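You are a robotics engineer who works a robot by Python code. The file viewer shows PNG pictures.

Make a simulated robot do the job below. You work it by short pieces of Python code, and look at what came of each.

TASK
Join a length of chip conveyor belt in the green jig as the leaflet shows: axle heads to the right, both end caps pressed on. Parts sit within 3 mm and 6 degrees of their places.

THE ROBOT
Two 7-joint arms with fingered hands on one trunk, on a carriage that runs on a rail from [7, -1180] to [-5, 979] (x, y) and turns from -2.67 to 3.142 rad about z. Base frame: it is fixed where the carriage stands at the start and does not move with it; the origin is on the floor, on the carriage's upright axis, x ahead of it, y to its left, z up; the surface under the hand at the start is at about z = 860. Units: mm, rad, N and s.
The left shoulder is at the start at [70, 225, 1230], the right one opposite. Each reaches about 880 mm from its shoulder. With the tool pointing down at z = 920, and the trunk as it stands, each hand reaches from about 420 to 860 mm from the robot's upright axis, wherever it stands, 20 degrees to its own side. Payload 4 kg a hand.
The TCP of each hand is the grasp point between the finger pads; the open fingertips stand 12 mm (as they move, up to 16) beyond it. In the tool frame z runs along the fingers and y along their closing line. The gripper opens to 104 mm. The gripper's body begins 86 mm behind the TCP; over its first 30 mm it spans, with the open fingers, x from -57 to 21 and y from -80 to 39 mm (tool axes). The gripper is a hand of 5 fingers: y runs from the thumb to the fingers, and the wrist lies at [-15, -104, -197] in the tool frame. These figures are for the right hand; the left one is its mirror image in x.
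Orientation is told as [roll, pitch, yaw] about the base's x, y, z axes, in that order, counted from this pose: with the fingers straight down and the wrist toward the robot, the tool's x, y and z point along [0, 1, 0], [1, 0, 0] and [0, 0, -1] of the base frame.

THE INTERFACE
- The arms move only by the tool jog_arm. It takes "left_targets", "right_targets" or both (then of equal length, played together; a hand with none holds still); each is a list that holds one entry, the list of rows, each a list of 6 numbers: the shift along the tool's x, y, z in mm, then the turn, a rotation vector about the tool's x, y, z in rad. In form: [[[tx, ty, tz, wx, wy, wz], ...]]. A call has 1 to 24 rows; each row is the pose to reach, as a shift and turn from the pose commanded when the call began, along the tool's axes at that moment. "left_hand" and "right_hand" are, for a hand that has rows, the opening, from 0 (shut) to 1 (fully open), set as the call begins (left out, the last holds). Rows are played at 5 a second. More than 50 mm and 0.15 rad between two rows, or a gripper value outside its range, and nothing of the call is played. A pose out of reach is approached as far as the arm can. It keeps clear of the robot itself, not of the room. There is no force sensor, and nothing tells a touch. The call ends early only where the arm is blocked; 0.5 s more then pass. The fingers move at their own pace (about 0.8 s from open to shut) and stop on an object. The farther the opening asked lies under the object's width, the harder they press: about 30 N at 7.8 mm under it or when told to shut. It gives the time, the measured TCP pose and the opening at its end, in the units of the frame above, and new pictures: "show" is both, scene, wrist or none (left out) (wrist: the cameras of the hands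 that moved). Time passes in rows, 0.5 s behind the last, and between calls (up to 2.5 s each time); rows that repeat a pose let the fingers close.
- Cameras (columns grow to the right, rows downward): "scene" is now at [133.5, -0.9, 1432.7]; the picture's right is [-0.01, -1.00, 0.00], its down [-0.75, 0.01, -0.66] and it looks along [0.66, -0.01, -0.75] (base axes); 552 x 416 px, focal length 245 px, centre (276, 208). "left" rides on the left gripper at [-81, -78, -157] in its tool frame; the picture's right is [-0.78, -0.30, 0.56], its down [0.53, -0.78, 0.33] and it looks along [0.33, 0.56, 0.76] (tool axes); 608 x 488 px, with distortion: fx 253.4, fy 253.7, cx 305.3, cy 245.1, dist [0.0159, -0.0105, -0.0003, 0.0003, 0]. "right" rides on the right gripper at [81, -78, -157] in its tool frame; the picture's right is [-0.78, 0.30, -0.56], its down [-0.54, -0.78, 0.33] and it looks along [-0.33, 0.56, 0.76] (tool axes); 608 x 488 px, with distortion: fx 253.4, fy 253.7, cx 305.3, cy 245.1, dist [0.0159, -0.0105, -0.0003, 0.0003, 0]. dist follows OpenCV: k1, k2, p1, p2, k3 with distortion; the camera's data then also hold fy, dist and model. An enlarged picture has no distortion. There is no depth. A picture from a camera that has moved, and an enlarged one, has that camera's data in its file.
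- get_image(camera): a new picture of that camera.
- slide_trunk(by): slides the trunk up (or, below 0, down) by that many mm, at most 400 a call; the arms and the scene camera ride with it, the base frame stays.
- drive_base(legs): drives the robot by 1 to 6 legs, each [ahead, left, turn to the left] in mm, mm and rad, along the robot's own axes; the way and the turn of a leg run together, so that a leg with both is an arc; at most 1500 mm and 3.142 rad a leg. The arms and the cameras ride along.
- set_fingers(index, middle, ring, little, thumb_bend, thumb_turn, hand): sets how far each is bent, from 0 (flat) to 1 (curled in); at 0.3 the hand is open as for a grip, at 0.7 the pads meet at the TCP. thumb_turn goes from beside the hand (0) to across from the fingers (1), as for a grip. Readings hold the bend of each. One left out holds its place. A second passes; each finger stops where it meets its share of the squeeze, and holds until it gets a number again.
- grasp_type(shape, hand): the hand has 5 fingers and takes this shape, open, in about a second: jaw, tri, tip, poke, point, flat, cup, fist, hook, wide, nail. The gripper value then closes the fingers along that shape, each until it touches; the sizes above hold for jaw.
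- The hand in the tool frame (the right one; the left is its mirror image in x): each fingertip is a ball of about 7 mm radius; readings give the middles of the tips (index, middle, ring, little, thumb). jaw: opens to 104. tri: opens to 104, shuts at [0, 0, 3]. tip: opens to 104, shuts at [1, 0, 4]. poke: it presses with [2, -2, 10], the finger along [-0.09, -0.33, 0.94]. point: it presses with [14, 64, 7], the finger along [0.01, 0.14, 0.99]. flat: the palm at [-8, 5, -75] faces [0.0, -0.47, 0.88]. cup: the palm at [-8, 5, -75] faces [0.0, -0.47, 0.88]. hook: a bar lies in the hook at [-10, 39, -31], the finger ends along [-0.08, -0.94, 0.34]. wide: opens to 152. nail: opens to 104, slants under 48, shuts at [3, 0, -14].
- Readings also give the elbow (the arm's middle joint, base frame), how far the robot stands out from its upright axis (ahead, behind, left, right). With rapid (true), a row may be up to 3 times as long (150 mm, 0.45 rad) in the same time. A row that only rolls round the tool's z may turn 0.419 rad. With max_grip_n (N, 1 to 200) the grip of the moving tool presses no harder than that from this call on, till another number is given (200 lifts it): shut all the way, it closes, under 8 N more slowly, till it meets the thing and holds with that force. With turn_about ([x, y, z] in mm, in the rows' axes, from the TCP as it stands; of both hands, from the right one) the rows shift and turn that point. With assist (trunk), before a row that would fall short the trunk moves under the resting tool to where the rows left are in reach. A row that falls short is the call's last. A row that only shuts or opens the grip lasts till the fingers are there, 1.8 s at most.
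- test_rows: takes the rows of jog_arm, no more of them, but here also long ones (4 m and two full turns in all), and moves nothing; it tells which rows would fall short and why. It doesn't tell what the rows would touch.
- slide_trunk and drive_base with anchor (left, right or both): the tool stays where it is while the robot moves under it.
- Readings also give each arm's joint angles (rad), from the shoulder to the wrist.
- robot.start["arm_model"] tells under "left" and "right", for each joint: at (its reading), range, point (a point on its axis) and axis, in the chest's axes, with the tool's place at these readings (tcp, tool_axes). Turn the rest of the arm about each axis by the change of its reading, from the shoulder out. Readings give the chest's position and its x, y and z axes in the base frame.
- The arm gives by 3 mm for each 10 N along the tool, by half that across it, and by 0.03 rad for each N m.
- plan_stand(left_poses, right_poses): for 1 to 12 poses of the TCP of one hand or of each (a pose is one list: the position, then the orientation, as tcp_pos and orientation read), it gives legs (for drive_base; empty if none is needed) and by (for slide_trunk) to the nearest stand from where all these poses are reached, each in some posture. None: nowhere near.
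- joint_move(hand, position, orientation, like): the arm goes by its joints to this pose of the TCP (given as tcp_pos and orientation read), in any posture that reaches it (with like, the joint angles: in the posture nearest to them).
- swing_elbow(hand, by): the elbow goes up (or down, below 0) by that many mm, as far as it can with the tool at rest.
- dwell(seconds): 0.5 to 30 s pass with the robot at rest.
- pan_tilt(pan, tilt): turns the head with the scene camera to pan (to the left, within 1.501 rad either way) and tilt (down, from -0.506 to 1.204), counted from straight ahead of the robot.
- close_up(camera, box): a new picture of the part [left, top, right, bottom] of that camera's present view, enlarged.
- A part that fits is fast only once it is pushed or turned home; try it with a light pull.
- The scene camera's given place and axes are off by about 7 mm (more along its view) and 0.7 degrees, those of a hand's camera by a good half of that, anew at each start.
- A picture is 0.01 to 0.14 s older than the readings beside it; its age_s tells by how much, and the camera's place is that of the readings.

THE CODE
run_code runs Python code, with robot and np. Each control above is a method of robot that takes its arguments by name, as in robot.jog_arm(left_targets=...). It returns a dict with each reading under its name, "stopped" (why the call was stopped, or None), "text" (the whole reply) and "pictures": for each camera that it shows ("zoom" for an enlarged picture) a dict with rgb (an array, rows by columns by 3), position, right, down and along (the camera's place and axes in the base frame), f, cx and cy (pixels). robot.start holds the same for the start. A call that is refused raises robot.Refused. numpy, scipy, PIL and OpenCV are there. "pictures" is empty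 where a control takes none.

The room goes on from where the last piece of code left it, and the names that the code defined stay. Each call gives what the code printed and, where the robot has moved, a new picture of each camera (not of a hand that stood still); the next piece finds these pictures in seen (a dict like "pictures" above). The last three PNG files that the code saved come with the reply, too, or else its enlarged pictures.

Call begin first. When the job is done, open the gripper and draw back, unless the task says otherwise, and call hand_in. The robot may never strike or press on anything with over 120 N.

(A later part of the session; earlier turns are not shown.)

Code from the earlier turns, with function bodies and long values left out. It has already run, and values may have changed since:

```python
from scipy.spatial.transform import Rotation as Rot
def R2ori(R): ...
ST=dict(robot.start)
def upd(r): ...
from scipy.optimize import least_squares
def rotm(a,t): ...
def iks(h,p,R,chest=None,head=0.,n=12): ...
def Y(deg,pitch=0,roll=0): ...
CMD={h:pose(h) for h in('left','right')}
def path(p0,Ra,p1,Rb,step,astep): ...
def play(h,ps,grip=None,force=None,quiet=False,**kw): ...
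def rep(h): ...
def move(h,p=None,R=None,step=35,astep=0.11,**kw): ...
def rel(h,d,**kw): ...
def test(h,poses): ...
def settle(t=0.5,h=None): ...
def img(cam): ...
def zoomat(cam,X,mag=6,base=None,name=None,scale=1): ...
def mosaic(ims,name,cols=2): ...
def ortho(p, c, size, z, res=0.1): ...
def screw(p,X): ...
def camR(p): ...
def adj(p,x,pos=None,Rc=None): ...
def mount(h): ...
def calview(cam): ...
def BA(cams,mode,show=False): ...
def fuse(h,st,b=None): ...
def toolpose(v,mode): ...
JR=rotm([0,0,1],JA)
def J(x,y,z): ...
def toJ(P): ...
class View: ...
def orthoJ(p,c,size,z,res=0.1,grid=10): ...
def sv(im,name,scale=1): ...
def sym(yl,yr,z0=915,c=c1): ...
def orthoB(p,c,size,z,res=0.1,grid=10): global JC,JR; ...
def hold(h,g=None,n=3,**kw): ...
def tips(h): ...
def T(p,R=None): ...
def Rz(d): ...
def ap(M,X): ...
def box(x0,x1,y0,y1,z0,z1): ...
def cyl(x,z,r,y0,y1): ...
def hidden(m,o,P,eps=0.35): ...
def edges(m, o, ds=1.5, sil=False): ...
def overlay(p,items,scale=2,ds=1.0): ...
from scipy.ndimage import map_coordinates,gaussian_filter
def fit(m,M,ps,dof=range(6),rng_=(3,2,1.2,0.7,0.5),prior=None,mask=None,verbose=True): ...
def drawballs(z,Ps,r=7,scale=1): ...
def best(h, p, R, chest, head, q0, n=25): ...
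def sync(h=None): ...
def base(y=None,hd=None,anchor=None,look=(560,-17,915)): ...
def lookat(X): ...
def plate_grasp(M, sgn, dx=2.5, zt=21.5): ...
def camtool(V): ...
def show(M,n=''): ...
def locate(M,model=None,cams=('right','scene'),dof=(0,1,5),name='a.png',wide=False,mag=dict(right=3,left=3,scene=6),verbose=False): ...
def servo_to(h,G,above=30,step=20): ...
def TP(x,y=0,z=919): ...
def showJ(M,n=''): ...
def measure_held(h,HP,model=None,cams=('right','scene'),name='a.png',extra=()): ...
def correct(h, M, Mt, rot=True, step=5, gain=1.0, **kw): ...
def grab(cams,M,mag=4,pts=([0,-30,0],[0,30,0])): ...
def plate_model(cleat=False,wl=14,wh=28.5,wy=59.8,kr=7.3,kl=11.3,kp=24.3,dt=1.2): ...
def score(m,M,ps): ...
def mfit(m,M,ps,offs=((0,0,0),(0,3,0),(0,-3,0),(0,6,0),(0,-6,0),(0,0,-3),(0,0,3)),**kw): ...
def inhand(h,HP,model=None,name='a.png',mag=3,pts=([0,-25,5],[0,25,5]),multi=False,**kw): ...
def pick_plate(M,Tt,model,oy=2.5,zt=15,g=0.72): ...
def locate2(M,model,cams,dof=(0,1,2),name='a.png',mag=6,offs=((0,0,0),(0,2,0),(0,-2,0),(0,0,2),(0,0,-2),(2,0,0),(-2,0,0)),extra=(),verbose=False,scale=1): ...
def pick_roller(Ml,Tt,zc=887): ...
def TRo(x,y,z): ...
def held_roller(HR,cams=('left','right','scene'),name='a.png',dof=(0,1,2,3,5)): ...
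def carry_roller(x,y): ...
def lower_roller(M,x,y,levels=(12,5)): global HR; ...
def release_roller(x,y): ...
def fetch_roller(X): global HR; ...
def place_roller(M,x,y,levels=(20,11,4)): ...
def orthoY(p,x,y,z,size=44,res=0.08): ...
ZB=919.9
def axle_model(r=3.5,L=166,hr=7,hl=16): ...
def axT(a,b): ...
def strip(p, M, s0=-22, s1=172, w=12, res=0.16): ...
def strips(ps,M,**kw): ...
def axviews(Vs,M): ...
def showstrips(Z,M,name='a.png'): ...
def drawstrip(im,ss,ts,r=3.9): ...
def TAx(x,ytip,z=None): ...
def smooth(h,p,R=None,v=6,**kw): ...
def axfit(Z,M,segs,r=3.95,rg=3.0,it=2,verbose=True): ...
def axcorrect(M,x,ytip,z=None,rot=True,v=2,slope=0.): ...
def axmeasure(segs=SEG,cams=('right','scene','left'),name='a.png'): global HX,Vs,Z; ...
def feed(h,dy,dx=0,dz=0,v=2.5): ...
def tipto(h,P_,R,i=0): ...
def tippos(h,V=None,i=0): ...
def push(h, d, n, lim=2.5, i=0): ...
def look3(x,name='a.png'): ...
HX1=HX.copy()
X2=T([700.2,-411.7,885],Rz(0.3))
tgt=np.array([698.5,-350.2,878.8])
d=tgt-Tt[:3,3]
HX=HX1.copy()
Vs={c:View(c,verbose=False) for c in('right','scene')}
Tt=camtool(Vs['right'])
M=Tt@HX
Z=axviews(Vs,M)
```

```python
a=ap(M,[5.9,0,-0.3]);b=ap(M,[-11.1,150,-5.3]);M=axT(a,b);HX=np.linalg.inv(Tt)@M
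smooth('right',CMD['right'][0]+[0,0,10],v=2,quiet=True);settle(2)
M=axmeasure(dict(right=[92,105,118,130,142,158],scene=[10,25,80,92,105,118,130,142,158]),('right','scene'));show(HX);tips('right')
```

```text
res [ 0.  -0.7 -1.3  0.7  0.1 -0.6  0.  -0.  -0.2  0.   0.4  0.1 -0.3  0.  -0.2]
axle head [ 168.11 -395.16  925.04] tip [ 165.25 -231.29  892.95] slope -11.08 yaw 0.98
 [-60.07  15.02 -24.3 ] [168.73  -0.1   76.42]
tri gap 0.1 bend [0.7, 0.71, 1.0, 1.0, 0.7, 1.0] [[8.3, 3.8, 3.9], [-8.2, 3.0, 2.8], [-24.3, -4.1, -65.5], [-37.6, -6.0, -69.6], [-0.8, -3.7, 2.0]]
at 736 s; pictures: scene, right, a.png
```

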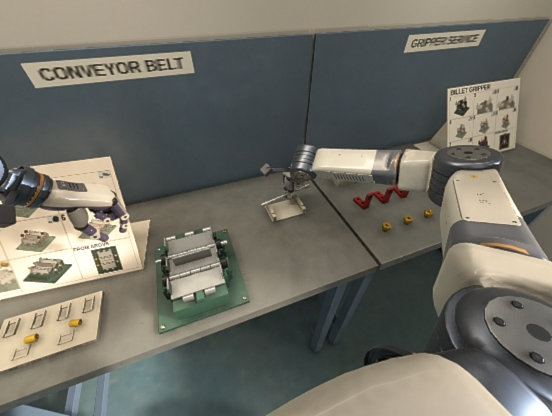

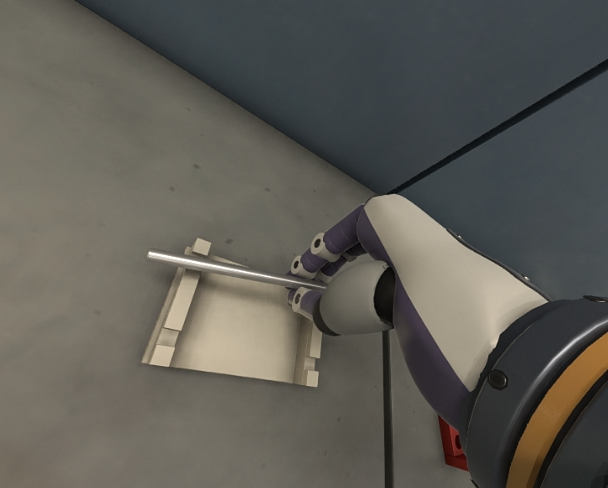

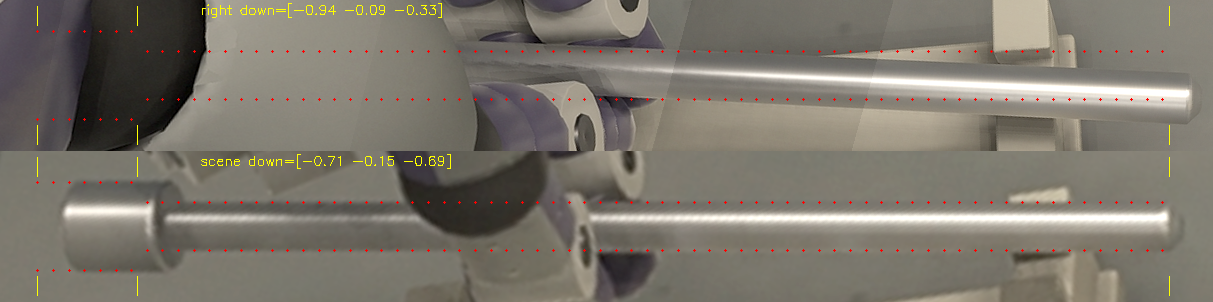

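```python
Tt=camtool(Vs['right'])
HXe=HX1.copy();Mq=Tt@HXe;a=ap(Mq,[5.9,0,-0.3]);b=ap(Mq,[-11.1,150,-5.3]);M=axT(a,b);HX=np.linalg.inv(Tt)@M;show(HX)
print(toJ(a),toJ(ap(M,[0,167,0])))
Z=axviews(Vs,M);showstrips(Z,M)
```

```text
[-57.9   24.29 -12.23] [176.12  -0.22  70.59]
[ 177.63 -395.02  912.96] [ 157.84 -229.55  902.22]
at 736 s; pictures: a.png
```

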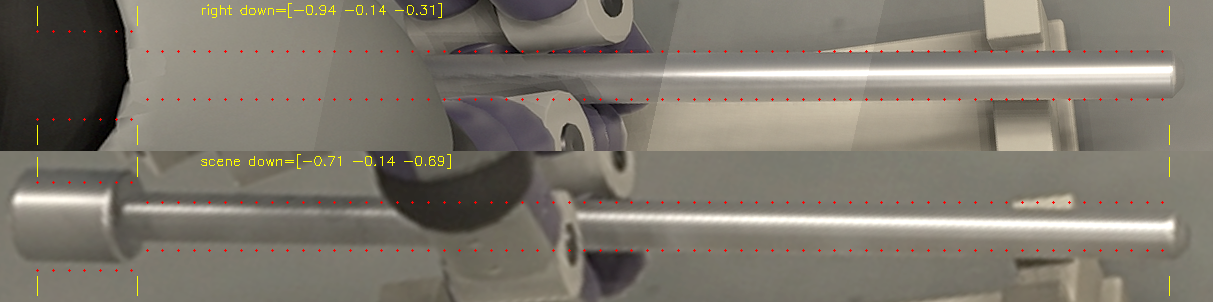

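```python
a=ap(M,[-3.1,0,5.4]);b=ap(M,[0.96,160,-2.6]);M=axT(a,b);HX=np.linalg.inv(Tt)@M;show(HX)
def axfit(Z,M,segs,r=3.95,rg=2.0,it=3,verbose=True):
    for k in range(it):
        A=[];b=[];w=[]
        for c,ps in Z.items():
            im,n,ss,ts=strips(ps,M,res=0.1);L=np.log(im.astype(float)+25)
            for s in segs[c]:
                j=(ss>s-4)&(ss<s+4);pr=L[:,j].mean(1);out=(np.abs(ts)>6.2)&(np.abs(ts)<7.5)
                lum=pr.mean(1);cl=max(np.max(lum[out]),np.log(70))+0.15;pr=pr-np.maximum(lum-cl,0)[:,None]
                pr=gaussian_filter(pr,(1.3 if c!='scene' else 2.0,0));g=np.linalg.norm(np.gradient(pr,axis=0),axis=1)
                g=g/(gaussian_filter(g,12)+0.002)
                tt=np.arange(-rg,rg,0.05);sc=np.interp(tt-r,ts,g)*np.interp(tt+r,ts,g);i=sc.argmax()
                nl=M[:3,:3].T@n;A.append([nl[0],nl[2],nl[0]*(s-100)/100,nl[2]*(s-100)/100]);b.append(tt[i]);w.append(min(1,sc[i]/3))
        A=np.array(A);b=np.array(b);w=np.array(w)
        x=least_squares(lambda x:np.r_[w*(A@x-b),0.1*x],np.zeros(4),loss='soft_l1',f_scale=0.1).x
        a=ap(M,[x[0]-x[2],0,x[1]-x[3]]);e=ap(M,[x[0]+x[2],200,x[1]+x[3]]);M=axT(a,e);rg=1.3
    if verbose: print('res',np.round(A@x-b,1))
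    print('axle head',toJ(M[:3,3]),'tip',toJ(ap(M,[0,167,0])),'slope',np.degrees(np.arcsin(M[2,1])).round(2),'yaw',np.degrees(-np.arcsin((JR.T@M[:3,1])[0])).round(2))
    return M
dR=Rot.from_rotvec(np.cross(M[:3,1],JR[:,1])).as_matrix();Rn=dR@CMD['right'][1];print(np.degrees(R2ori(Rn)))
move('left',[590,-10,1040],Y(-80),step=20,quiet=True);lookat((520,-140,915))
smooth('right',CMD['right'][0]+[0,0,16],Rn,v=1.5,quiet=True)
pt=J(-31.8,-92,ZB)-Rn@ap(HX,[0,167,0]);print(pt)
smooth('right',pt+[0,-20,8],v=12,quiet=True);smooth('right',pt,v=5);settle(1);tips('right')
M=axmeasure()
```

```text
[-58.58  21.27 -17.63] [173.28  -0.31  72.08]
[  6.28   1.72 -17.51]
[ 495.25 -212.29  910.07]
right t 750.8 p [ 496.  -212.6  910.6] ori [  6.47   1.78 -17.76] err [ 0.75 -0.31  0.53] [ 0.2  -0.01 -0.25] gap 0.1 elb [324.8, -523.9, 1172.6]
tri gap 0.1 bend [0.7, 0.71, 1.0, 1.0, 0.7, 1.0] [[8.3, 3.8, 3.9], [-8.2, 3.0, 2.8], [-24.3, -4.1, -65.5], [-37.6, -6.0, -69.6], [-0.8, -3.7, 2.0]]
res [-0.  -0.1 -0.1 -0.1 -0.2 -0.2 -1.4  0.2  0.2  0.3 -0.2 -0.1  0.1 -0.  -0.   0.4  0.1 -0.  -0.   0.   0.1  0. ]
axle head [ -30.7  -260.11  920.56] tip [-31.4  -93.12 919.51] slope -0.36 yaw 0.24
at 752 s; pictures: scene, right, left, a.png
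```

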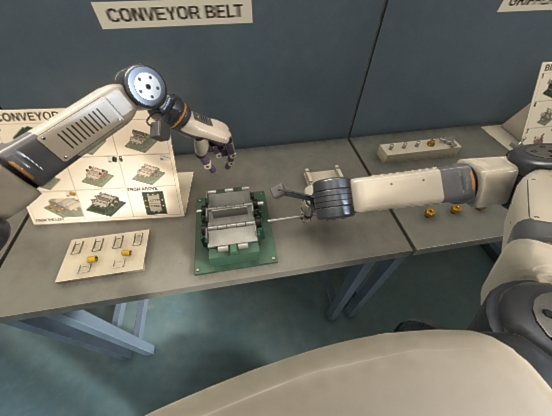

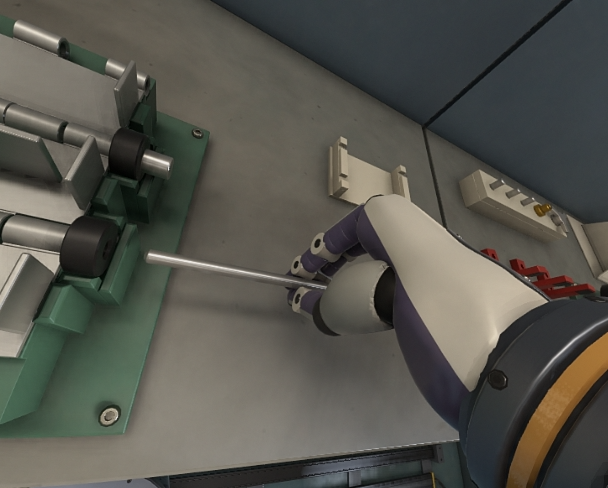

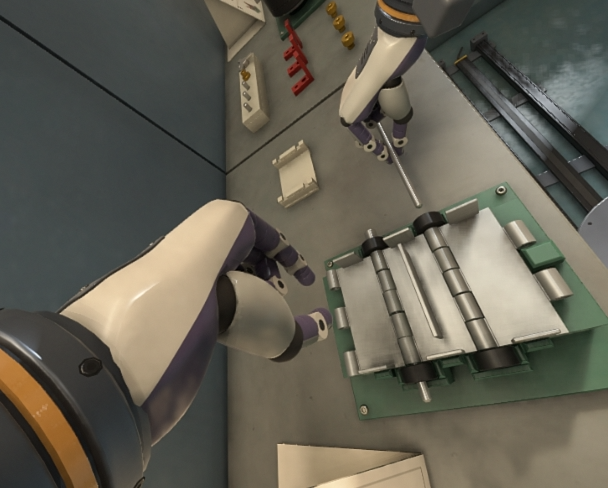

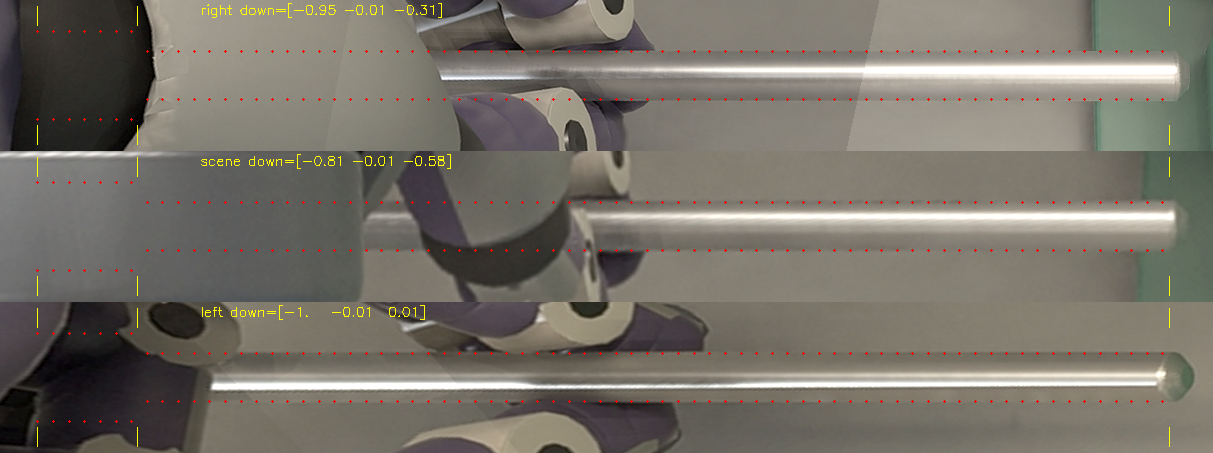

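```python
axcorrect(M,-31.7,-80,rot=False,v=3);M=axmeasure(dict(right=[92,105,118,130,142,155],scene=[92,105,118,130,142,155],left=[22,35,48,92,105,118,130,142]),name='c.png')
e=toJ(ap(M,[0,167,0]))-[-31.7,-80,ZB]
if np.abs(e[[0,2]]).max()<1.8:
    feed('right',2,-e[0]*0.8,-e[2]*0.8,1);feed('right',36)
    M=axmeasure(dict(right=[92,100,108,116],scene=[92,100,108,116],left=[22,35,48,92,100,108]));tips('right');rep('right')
mosaic([Vs['scene'].zoom(J(-31.3,-130,ZB),5),Vs['left'].zoom(J(-31.3,-40,ZB),3)],'b.png')
```

```text
res [ 0.1  0.1  0.   0.   0.   0.  -0.   0.  -0.4 -0.2 -0.1  0.   0.   0.  -0.1  0.  -0.1 -0.  -0.  -0. ]
axle head [ -30.86 -246.22  921.05] tip [-31.45 -79.23 919.42] slope -0.56 yaw 0.2
res [-0.1 -0.2 -0.4 -0.4  0.2 -0.   0.2  0.1  0.  -0.2  0.2  0.   0.2  0. ]
axle head [ -32.02 -208.34  917.58] tip [-32.01 -41.38 921.11] slope 1.21 yaw -0.0
tri gap 0.1 bend [0.7, 0.71, 1.0, 1.0, 0.7, 1.0] [[8.3, 3.8, 3.9], [-8.2, 3.0, 2.8], [-24.3, -4.1, -65.5], [-37.6, -6.0, -69.6], [-0.8, -3.7, 2.0]]
right t 760.6 p [ 494.3 -161.4  911.1] ori [  6.42   1.78 -17.7 ] err [-0.06 -0.22  0.26] [ 0.15  0.01 -0.19] gap 0.1 elb [363.9, -481.4, 1160.2]
at 761 s; pictures: scene, right, c.png, a.png, b.png
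```

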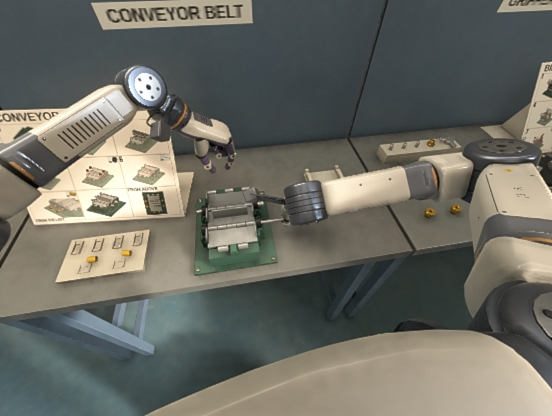

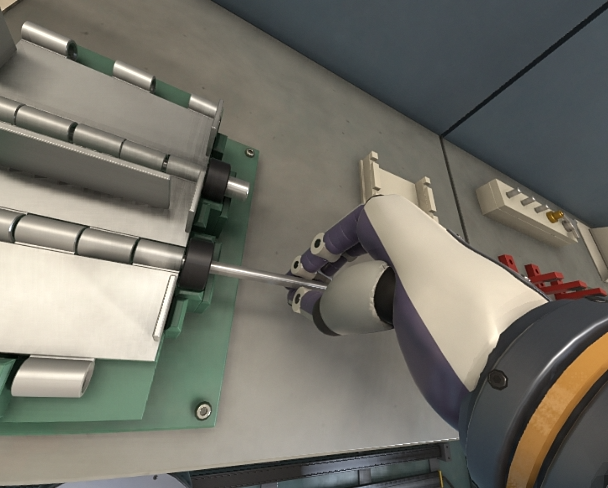

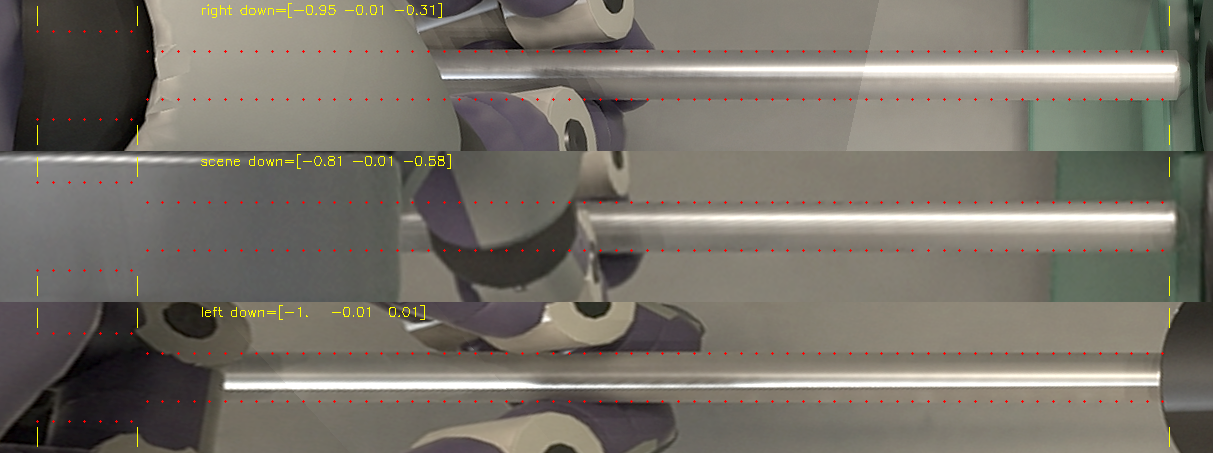

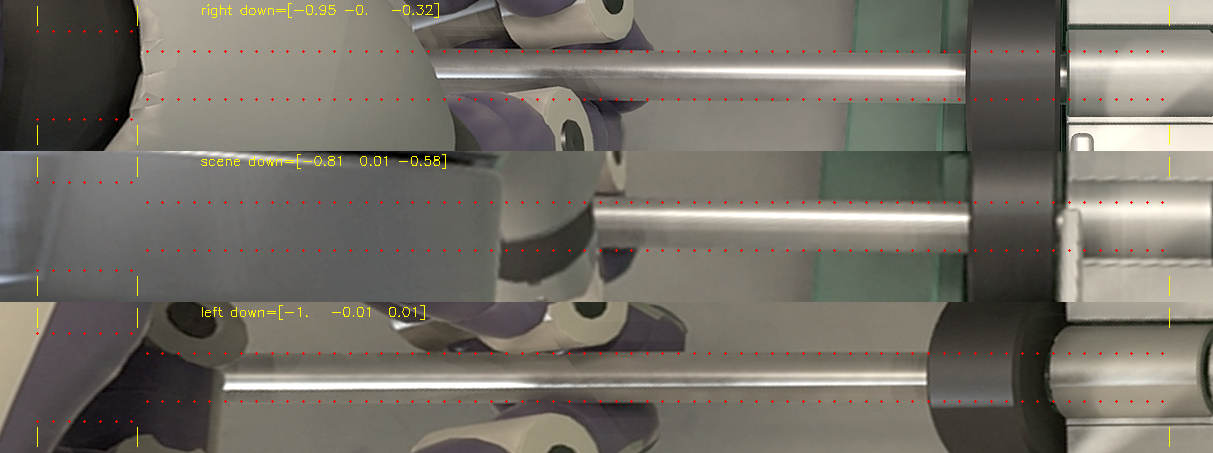

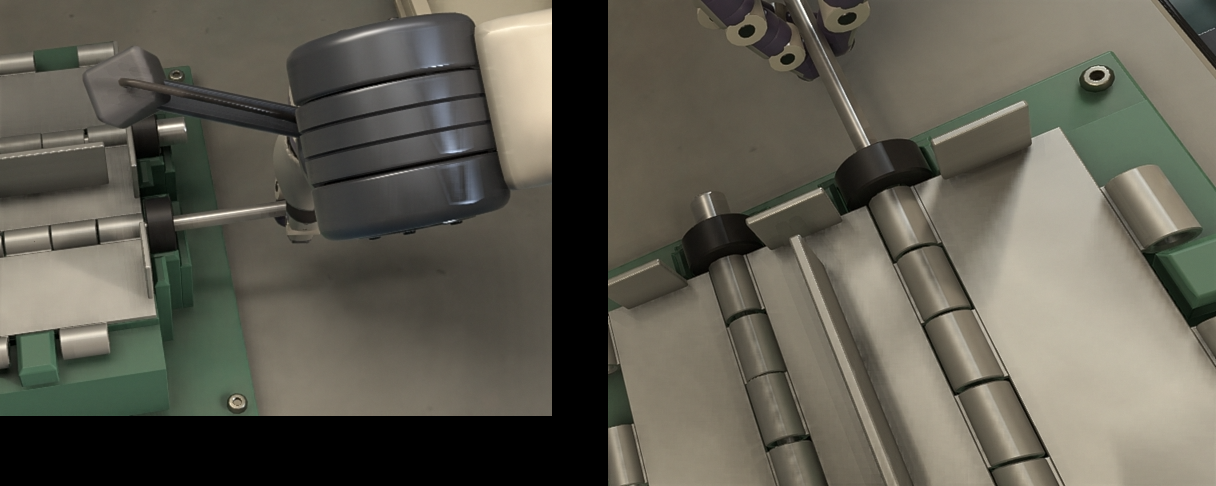

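```python
feed('right',35,0.3,0)
Vs={c:View(c,verbose=False) for c in('right','scene','left')};M=TAx(-31.5,-6);Z=axviews(Vs,M);showstrips(Z,M);tips('right');rep('right')
```

```text
tri gap 0.1 bend [0.7, 0.71, 1.0, 1.0, 0.7, 1.0] [[8.3, 3.8, 3.9], [-8.2, 3.0, 2.8], [-24.3, -4.1, -65.5], [-37.6, -6.0, -69.6], [-0.8, -3.7, 2.0]]
right t 765.6 p [ 493.3 -126.6  912. ] ori [  6.36   1.72 -17.76] err [-1.09 -0.42  1.16] [ 0.08 -0.03 -0.25] gap 0.1 elb [386.7, -448.1, 1147.5]
at 766 s; pictures: scene, right, a.png
```

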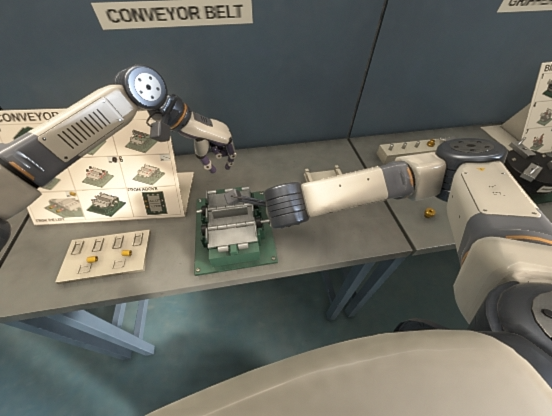

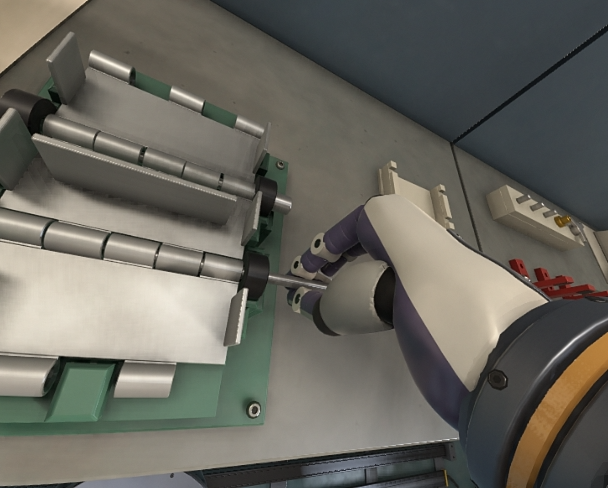

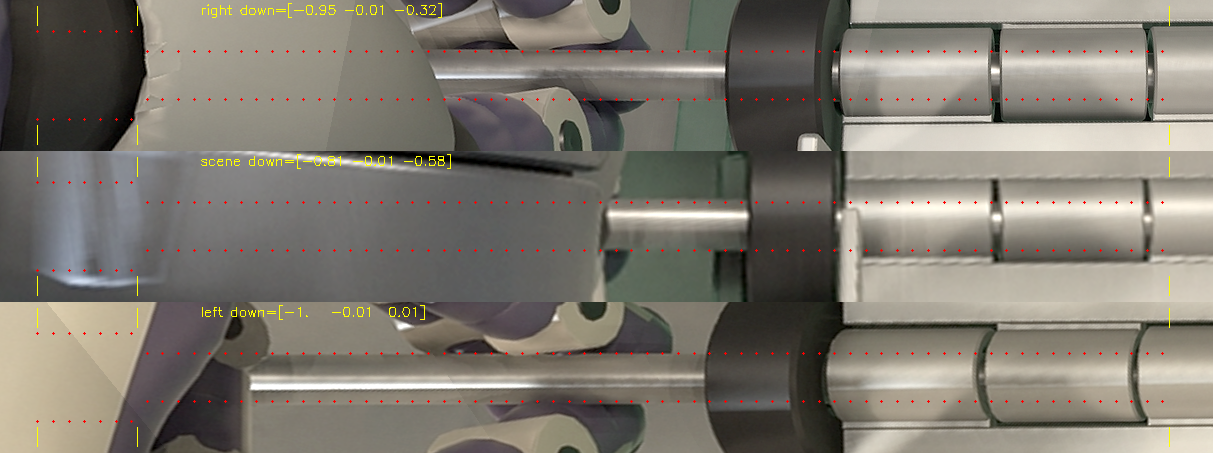

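```python
hold('right',0.3,5);rel('right',[0,-4,48],step=6,quiet=True)
move('right',J(-25,-230,965),Y(0.4),step=15,quiet=True)
move('left',[520,130,1050],Y(-70),quiet=True)
upd(robot.grasp_type(shape='poke',hand='right'));tips('right')
Vs={c:View(c,verbose=False) for c in('right','scene','left')};M=TAx(-31.5,-6);Z=axviews(Vs,M)
M=axfit(Z,axT(J(-32,-172,917),J(-31.5,-6,920.5)),dict(right=[15,30,45,60,75],scene=[15,30,45,60,75],left=[15,30,45,60,75]));showstrips(Z,M)
hd=toJ(ap(M,[0,-16,0]));print(hd)
RP=Y(-12,0,50)
test('right',[(tipto('right',J(-31,-230,965),RP),RP),(tipto('right',J(-31,-205,918),RP),RP),(tipto('right',J(-31.5,-98,920),RP),RP)])
```

```text
poke gap 0.0 bend [0.66, 0.91, 0.92, 0.93, 1.0, 0.95] [[2.2, 5.5, 5.6], [-9.6, -3.3, -44.0], [-25.0, -7.5, -51.3], [-39.3, -9.5, -56.8], [10.4, -0.4, -39.1]]
res [-0.1 -0.1 -0.1 -0.1 -0.1  0.1  0.1 -0.2 -0.1  0.2  0.3  0.3  0.4  0.3  0.4]
axle head [ -34.53 -172.    917.94] tip [-30.84  -5.06 920.21] slope 0.78 yaw -1.27
[ -34.89 -188.    917.73]
every row is in reach
right fingertips at the last pose, as now bent (base frame): [[498.0, -116.0, 921.0], [480.0, -158.0, 944.0], [473.0, -172.0, 936.0], [468.0, -185.0, 930.0], [486.0, -142.0, 956.0]]
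at 776 s; pictures: scene, right, left, a.png
```

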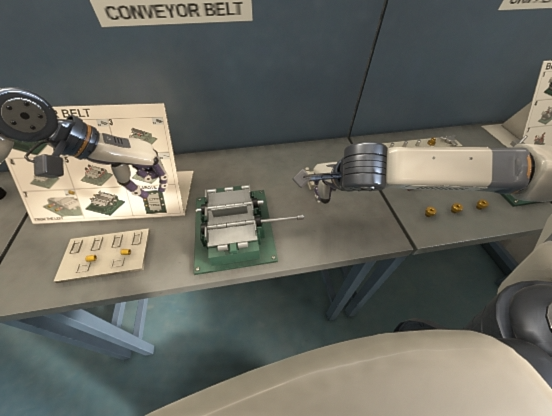

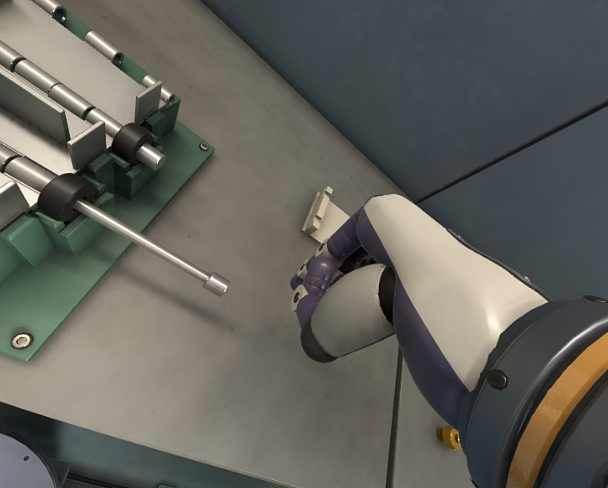

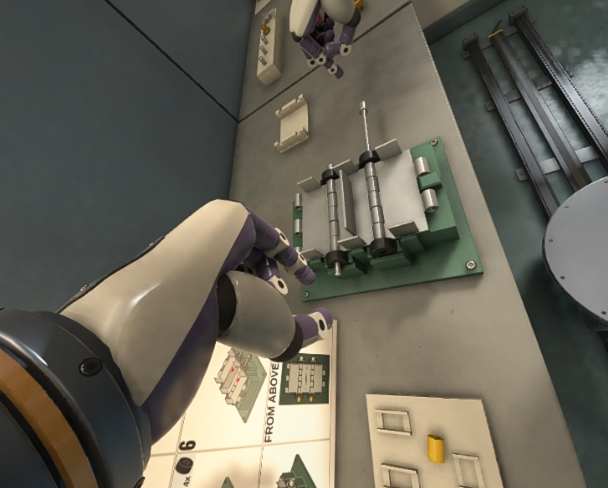

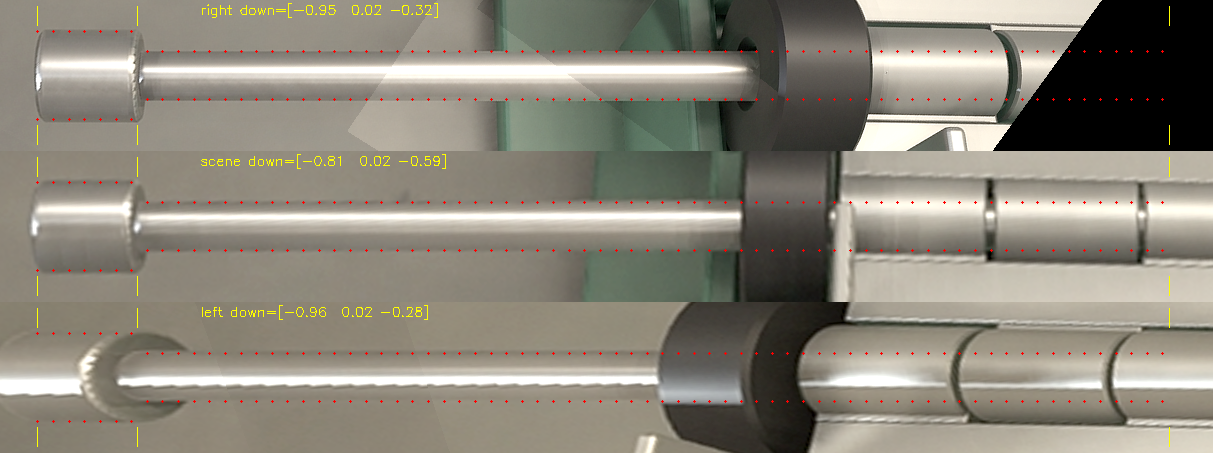

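```python
move('right',tipto('right',J(-33,-228,965),RP),RP,astep=0.09,quiet=True)
move('right',tipto('right',J(-34.6,-206,918),RP),step=10,quiet=True);settle()
e=toJ(tippos('right'))-[-34.6,-197,918];print(e,ST['right_joint angles'])
feed('right',-e[1],-e[0],-e[2])
push('right',[2.5,44,1.5],11,lim=3)
Vs=look3(-31.5,'b.png')
yt=toJ(tippos('right'))[1]
if yt>-156:
    push('right',[0.3,-123-yt,0.3],9,lim=3)
    Vs=look3(-31.5)
```

```text
[ 0.27 -9.48  1.5 ] [1.077, 1.485, -1.78, 2.229, -0.312, -0.419, 2.716]
[(-0.1, -0.0), (0.6, -0.1), (-0.8, 0.5), (-0.5, 0.5), (-1.5, 0.1), (-0.3, 0.1), (-0.2, 0.5), (-0.2, -0.2), (-0.8, 0.3), (-0.2, 0.3), (-0.2, 0.3)] tip [ -30.22 -153.65  918.79] [1.054, 1.321, -1.77, 2.239, -0.258, -0.59, 2.672]
[(1.3, -0.0), (-0.8, -0.0), (0.7, -0.0), (1.2, -0.0), (0.6, -0.0), (0.8, -0.0), (0.9, -0.0), (0.3, -0.0), (0.3, -0.0)] tip [ -30.49 -123.31  919.36] [1.054, 1.232, -1.758, 2.246, -0.211, -0.682, 2.637]
at 797 s; pictures: scene, right, b.png, a.png
```

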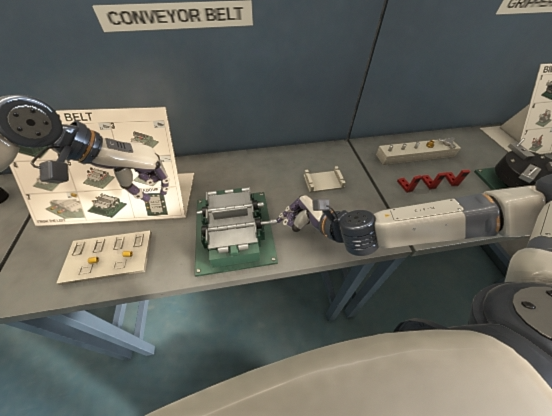

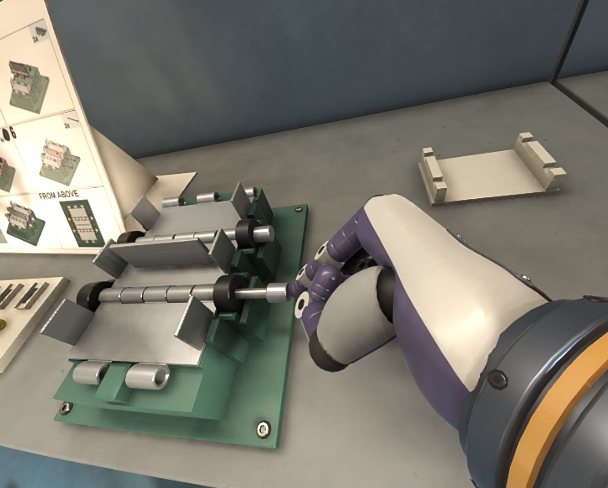

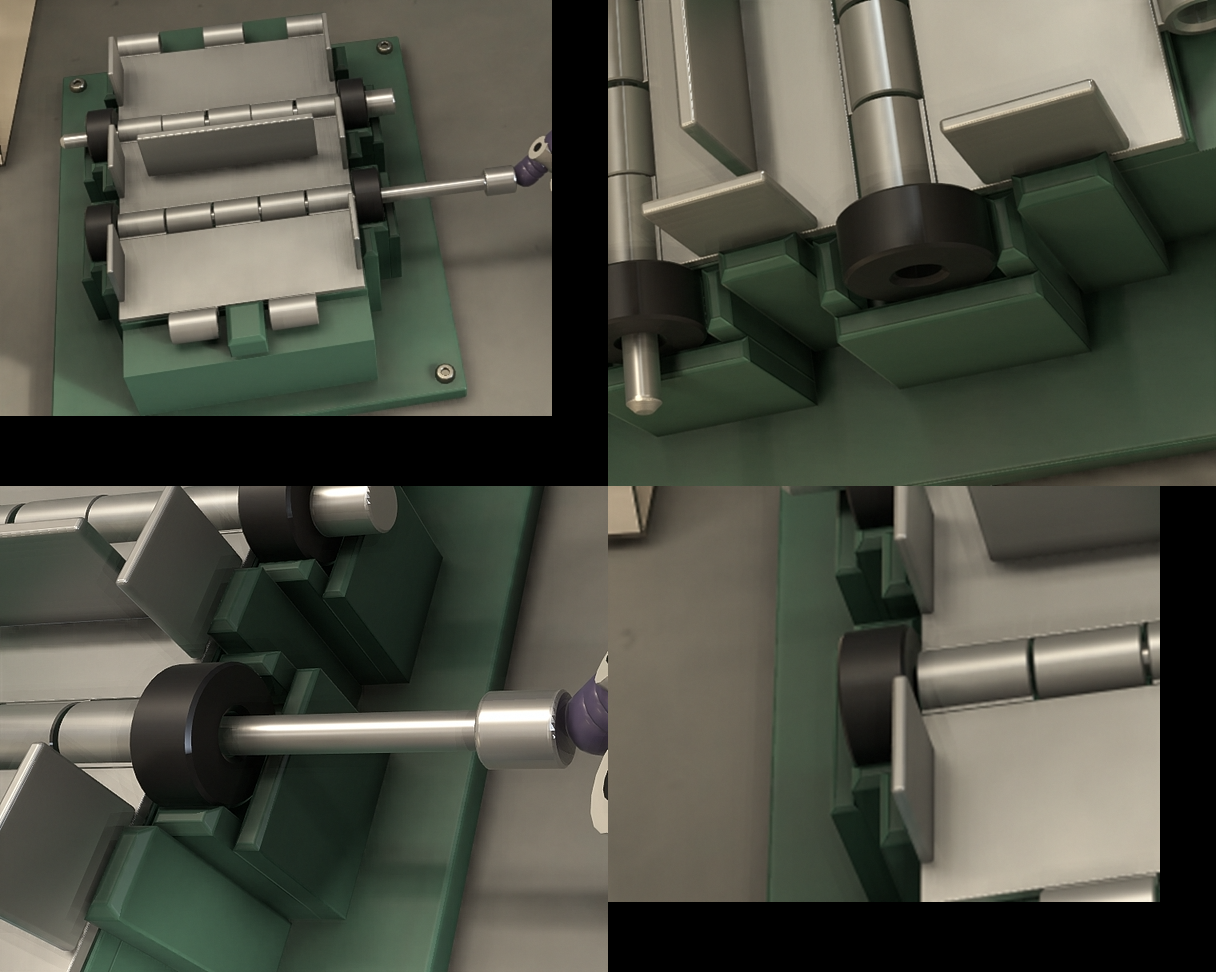

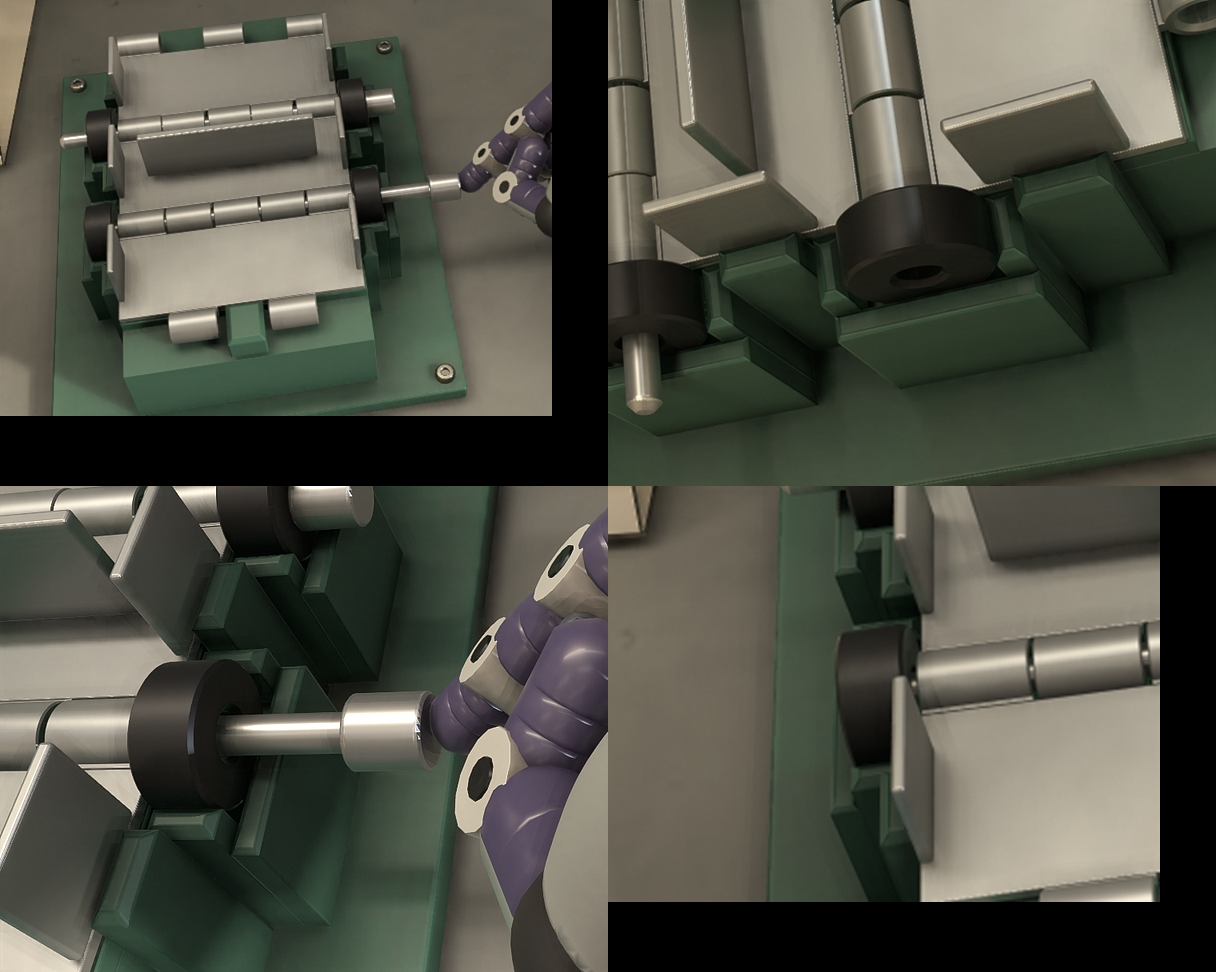

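```python
import inspect
print(ST.keys())
rep('right'); rep('left')
print(toJ(tippos('right')))
```

```text
dict_keys(['stopped', 'text', 'clock', 'left_tcp_pos', 'left_orientation', 'left_finger_gap', 'left_shape', 'left_bend', 'left_fingertips', 'left_joint angles', 'left_elbow', 'right_tcp_pos', 'right_orientation', 'right_finger_gap', 'right_shape', 'right_bend', 'right_fingertips', 'right_joint angles', 'right_elbow', 'trunk travel left (down, up)', 'robot x, y, heading', 'stands out', 'chest position', 'chest axes', 'head pan, tilt', 'pictures', 'arm_model', "right joints allow a turn about the tool's z of", 'right hand out of reach, approached as far as the arm can', "left joints allow a turn about the tool's z of"])
right t 797.4 p [ 496.3 -143.5  919.9] ori [ 49.68  -0.23 -12.26] err [ 0.17 -0.61  1.73] [-0.37 -0.16 -0.26] gap 0.0 elb [275.9, -557.9, 1165.6]
left t 797.4 p [ 518.2  130.9 1052.2] ori [  0.17   0.11 -69.84] err [-1.8  0.9  2.2] [ 0.17 -0.12  0.16] gap 21.9 elb [252.8, 431.8, 1202.6]
[ -30.49 -123.31  919.36]
at 797 s; pictures: none, as the robot has not moved
```

```python
push('right',[0,23.5,0.3],8,lim=3)
Vs=look3(-31.5)
print(toJ(tippos('right',Vs['right'])))
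```

```text
[(0.7, -0.0), (-0.6, -0.0), (-0.3, -0.0), (0.2, -0.0), (-0.5, -0.0), (0.1, -0.0), (0.6, -0.0), (-0.2, -0.0)] tip [-30.21 -99.64 920.33] [1.072, 1.154, -1.777, 2.244, -0.195, -0.757, 2.637]
[-30.75 -99.53 920.26]
at 803 s; pictures: scene, right, a.png
```

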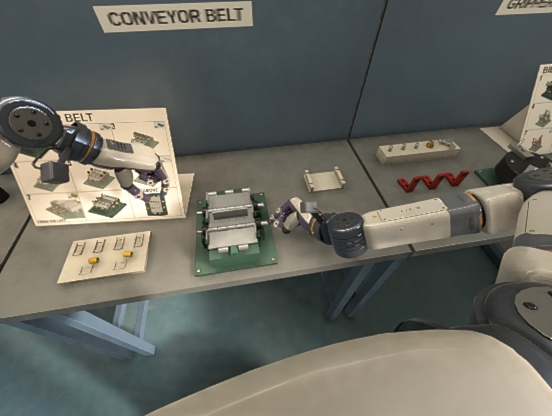

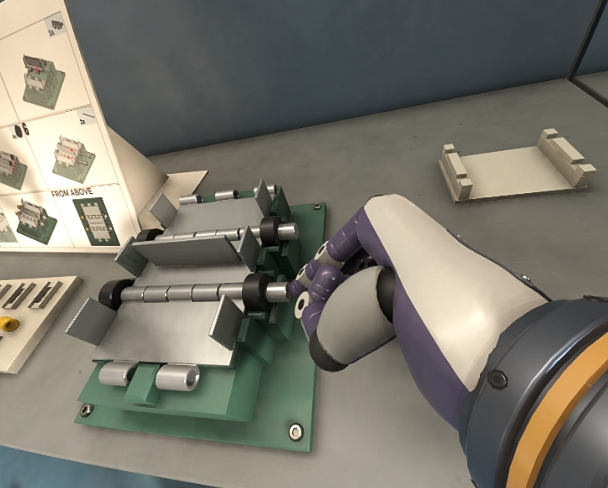

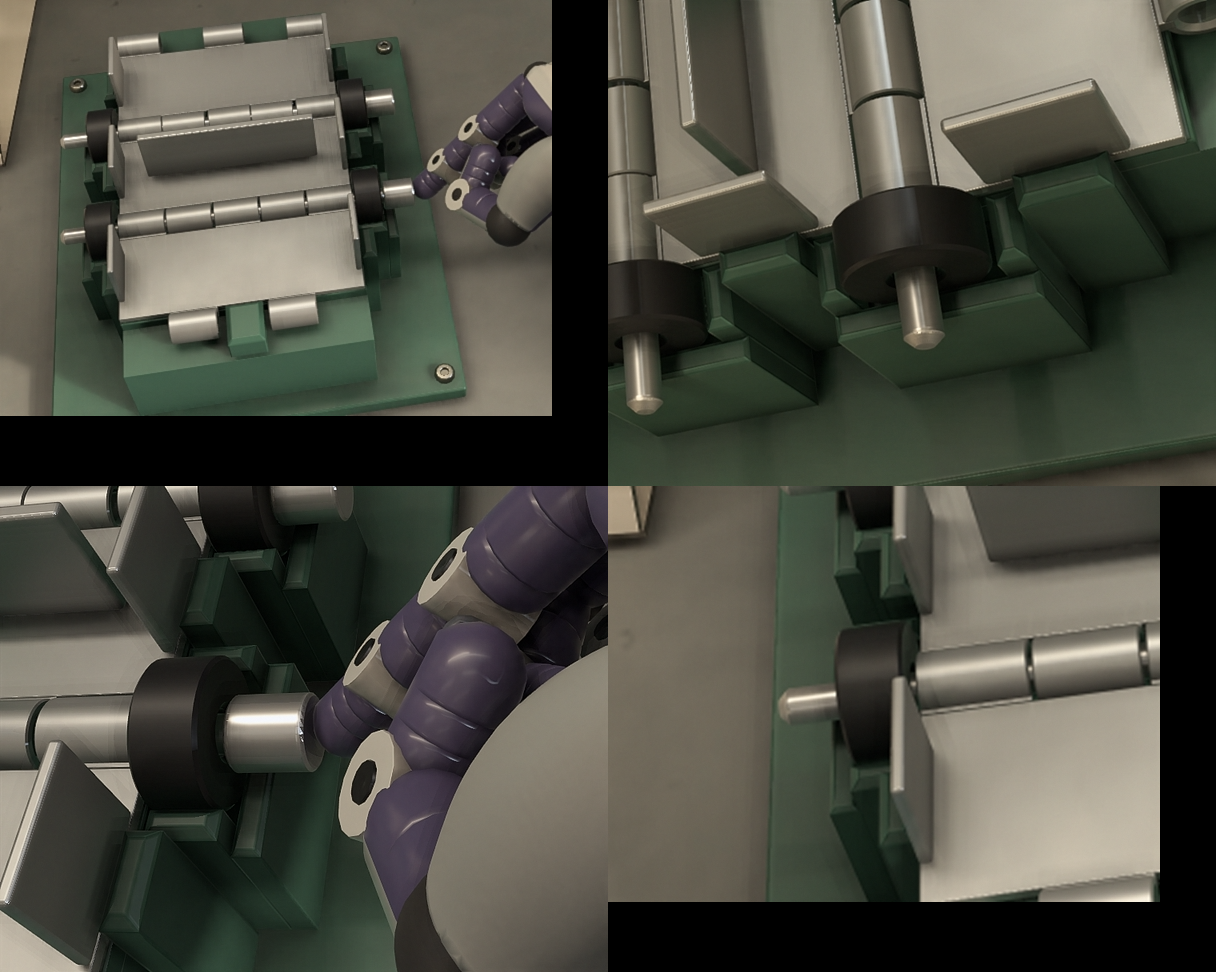

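```python
feed('right',2.0,v=1)
Vs=look3(-31.5)
print(toJ(tippos('right',Vs['right'])))
rep('right')
```

```text
[-30.4  -97.73 921.49]
right t 804.2 p [ 497.1 -118.6  922.1] ori [ 49.79  -0.34 -12.15] err [ 1.16 -1.21  3.63] [-0.28 -0.29 -0.15] gap 0.0 elb [297.1, -541.7, 1160.3]
at 804 s; pictures: scene, a.png
```

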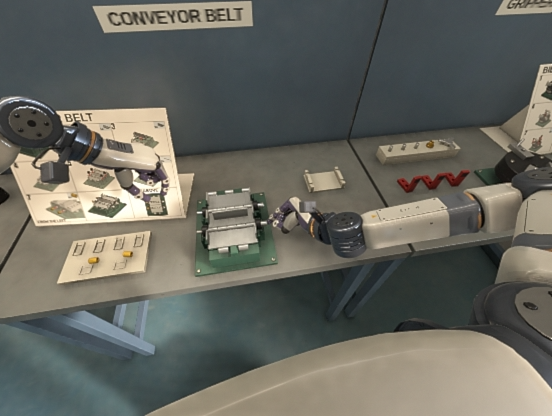

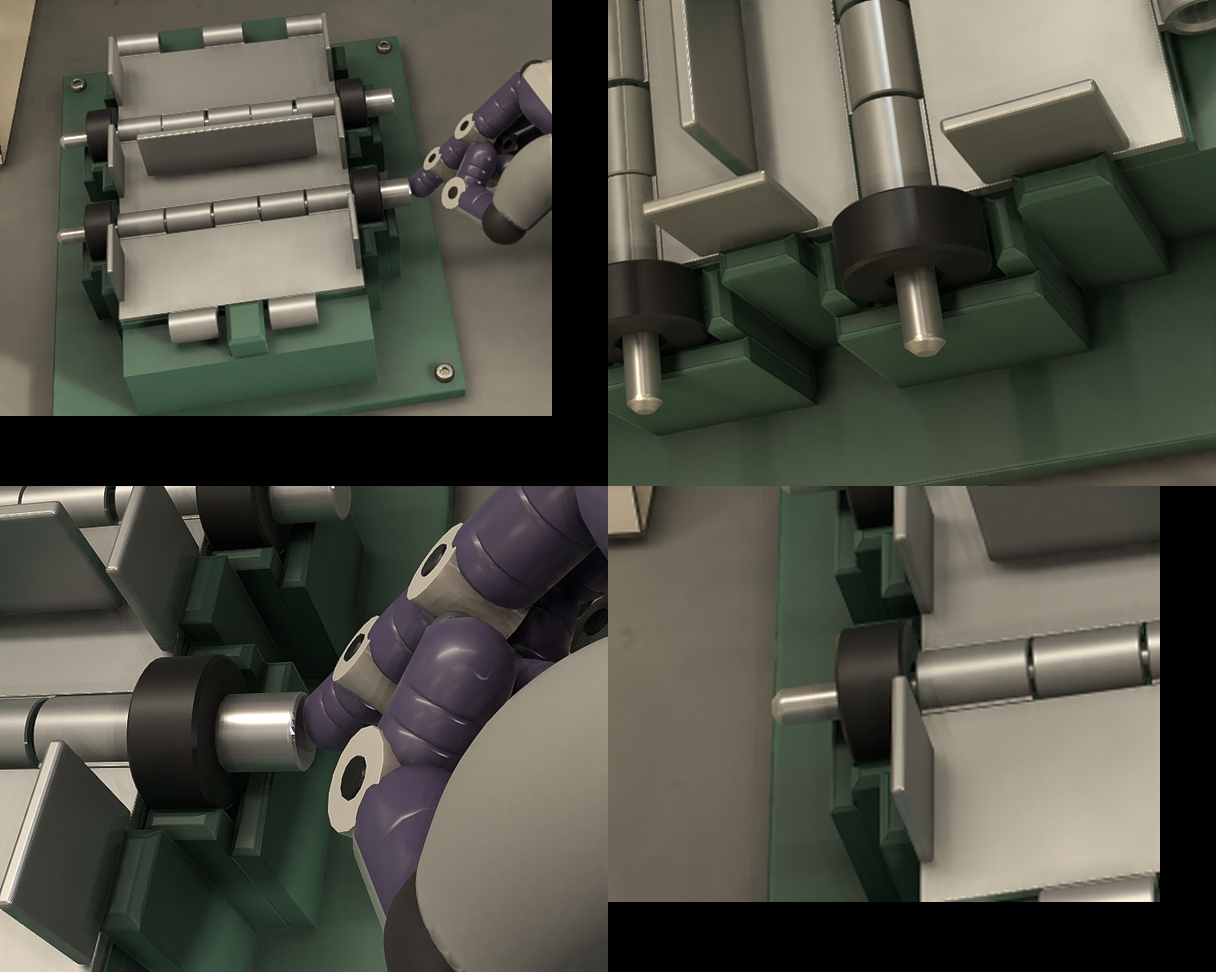

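```python
PBACK_near=(CMD['right'][0].copy(),CMD['right'][1].copy())
feed('right',-20,v=6)
print(ST['left_fingertips'])
print(test('left',[(np.array([480,296,1000.]),Y(0)),(np.array([480,296,930.]),Y(0))]))
move('left',np.array([470,200,1040.]),Y(-30))
move('left',np.array([470,296,960.]),Y(0))
settle()
lookat((500,150,900))
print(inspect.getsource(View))
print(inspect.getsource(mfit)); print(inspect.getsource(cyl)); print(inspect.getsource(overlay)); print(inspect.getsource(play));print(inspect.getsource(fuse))
```

```text
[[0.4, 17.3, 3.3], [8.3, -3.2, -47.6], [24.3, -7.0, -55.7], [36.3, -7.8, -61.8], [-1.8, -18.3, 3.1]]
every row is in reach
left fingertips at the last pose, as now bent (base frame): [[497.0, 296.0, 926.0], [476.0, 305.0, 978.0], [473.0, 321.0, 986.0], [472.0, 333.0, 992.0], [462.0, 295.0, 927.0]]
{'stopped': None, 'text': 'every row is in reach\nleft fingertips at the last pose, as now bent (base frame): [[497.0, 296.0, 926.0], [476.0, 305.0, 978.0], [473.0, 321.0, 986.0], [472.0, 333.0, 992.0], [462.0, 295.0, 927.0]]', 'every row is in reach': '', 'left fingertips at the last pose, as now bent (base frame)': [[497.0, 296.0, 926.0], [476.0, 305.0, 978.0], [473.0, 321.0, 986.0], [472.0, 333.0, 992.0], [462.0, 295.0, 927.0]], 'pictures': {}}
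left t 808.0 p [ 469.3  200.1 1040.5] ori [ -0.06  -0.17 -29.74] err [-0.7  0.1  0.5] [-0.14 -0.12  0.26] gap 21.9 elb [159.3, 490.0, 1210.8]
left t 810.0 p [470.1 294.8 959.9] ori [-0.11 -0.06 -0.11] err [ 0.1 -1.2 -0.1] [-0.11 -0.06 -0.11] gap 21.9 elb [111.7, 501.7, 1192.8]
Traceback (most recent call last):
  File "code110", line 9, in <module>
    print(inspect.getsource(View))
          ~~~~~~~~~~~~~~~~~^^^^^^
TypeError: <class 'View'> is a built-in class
at 812 s; pictures: scene, right, left
```

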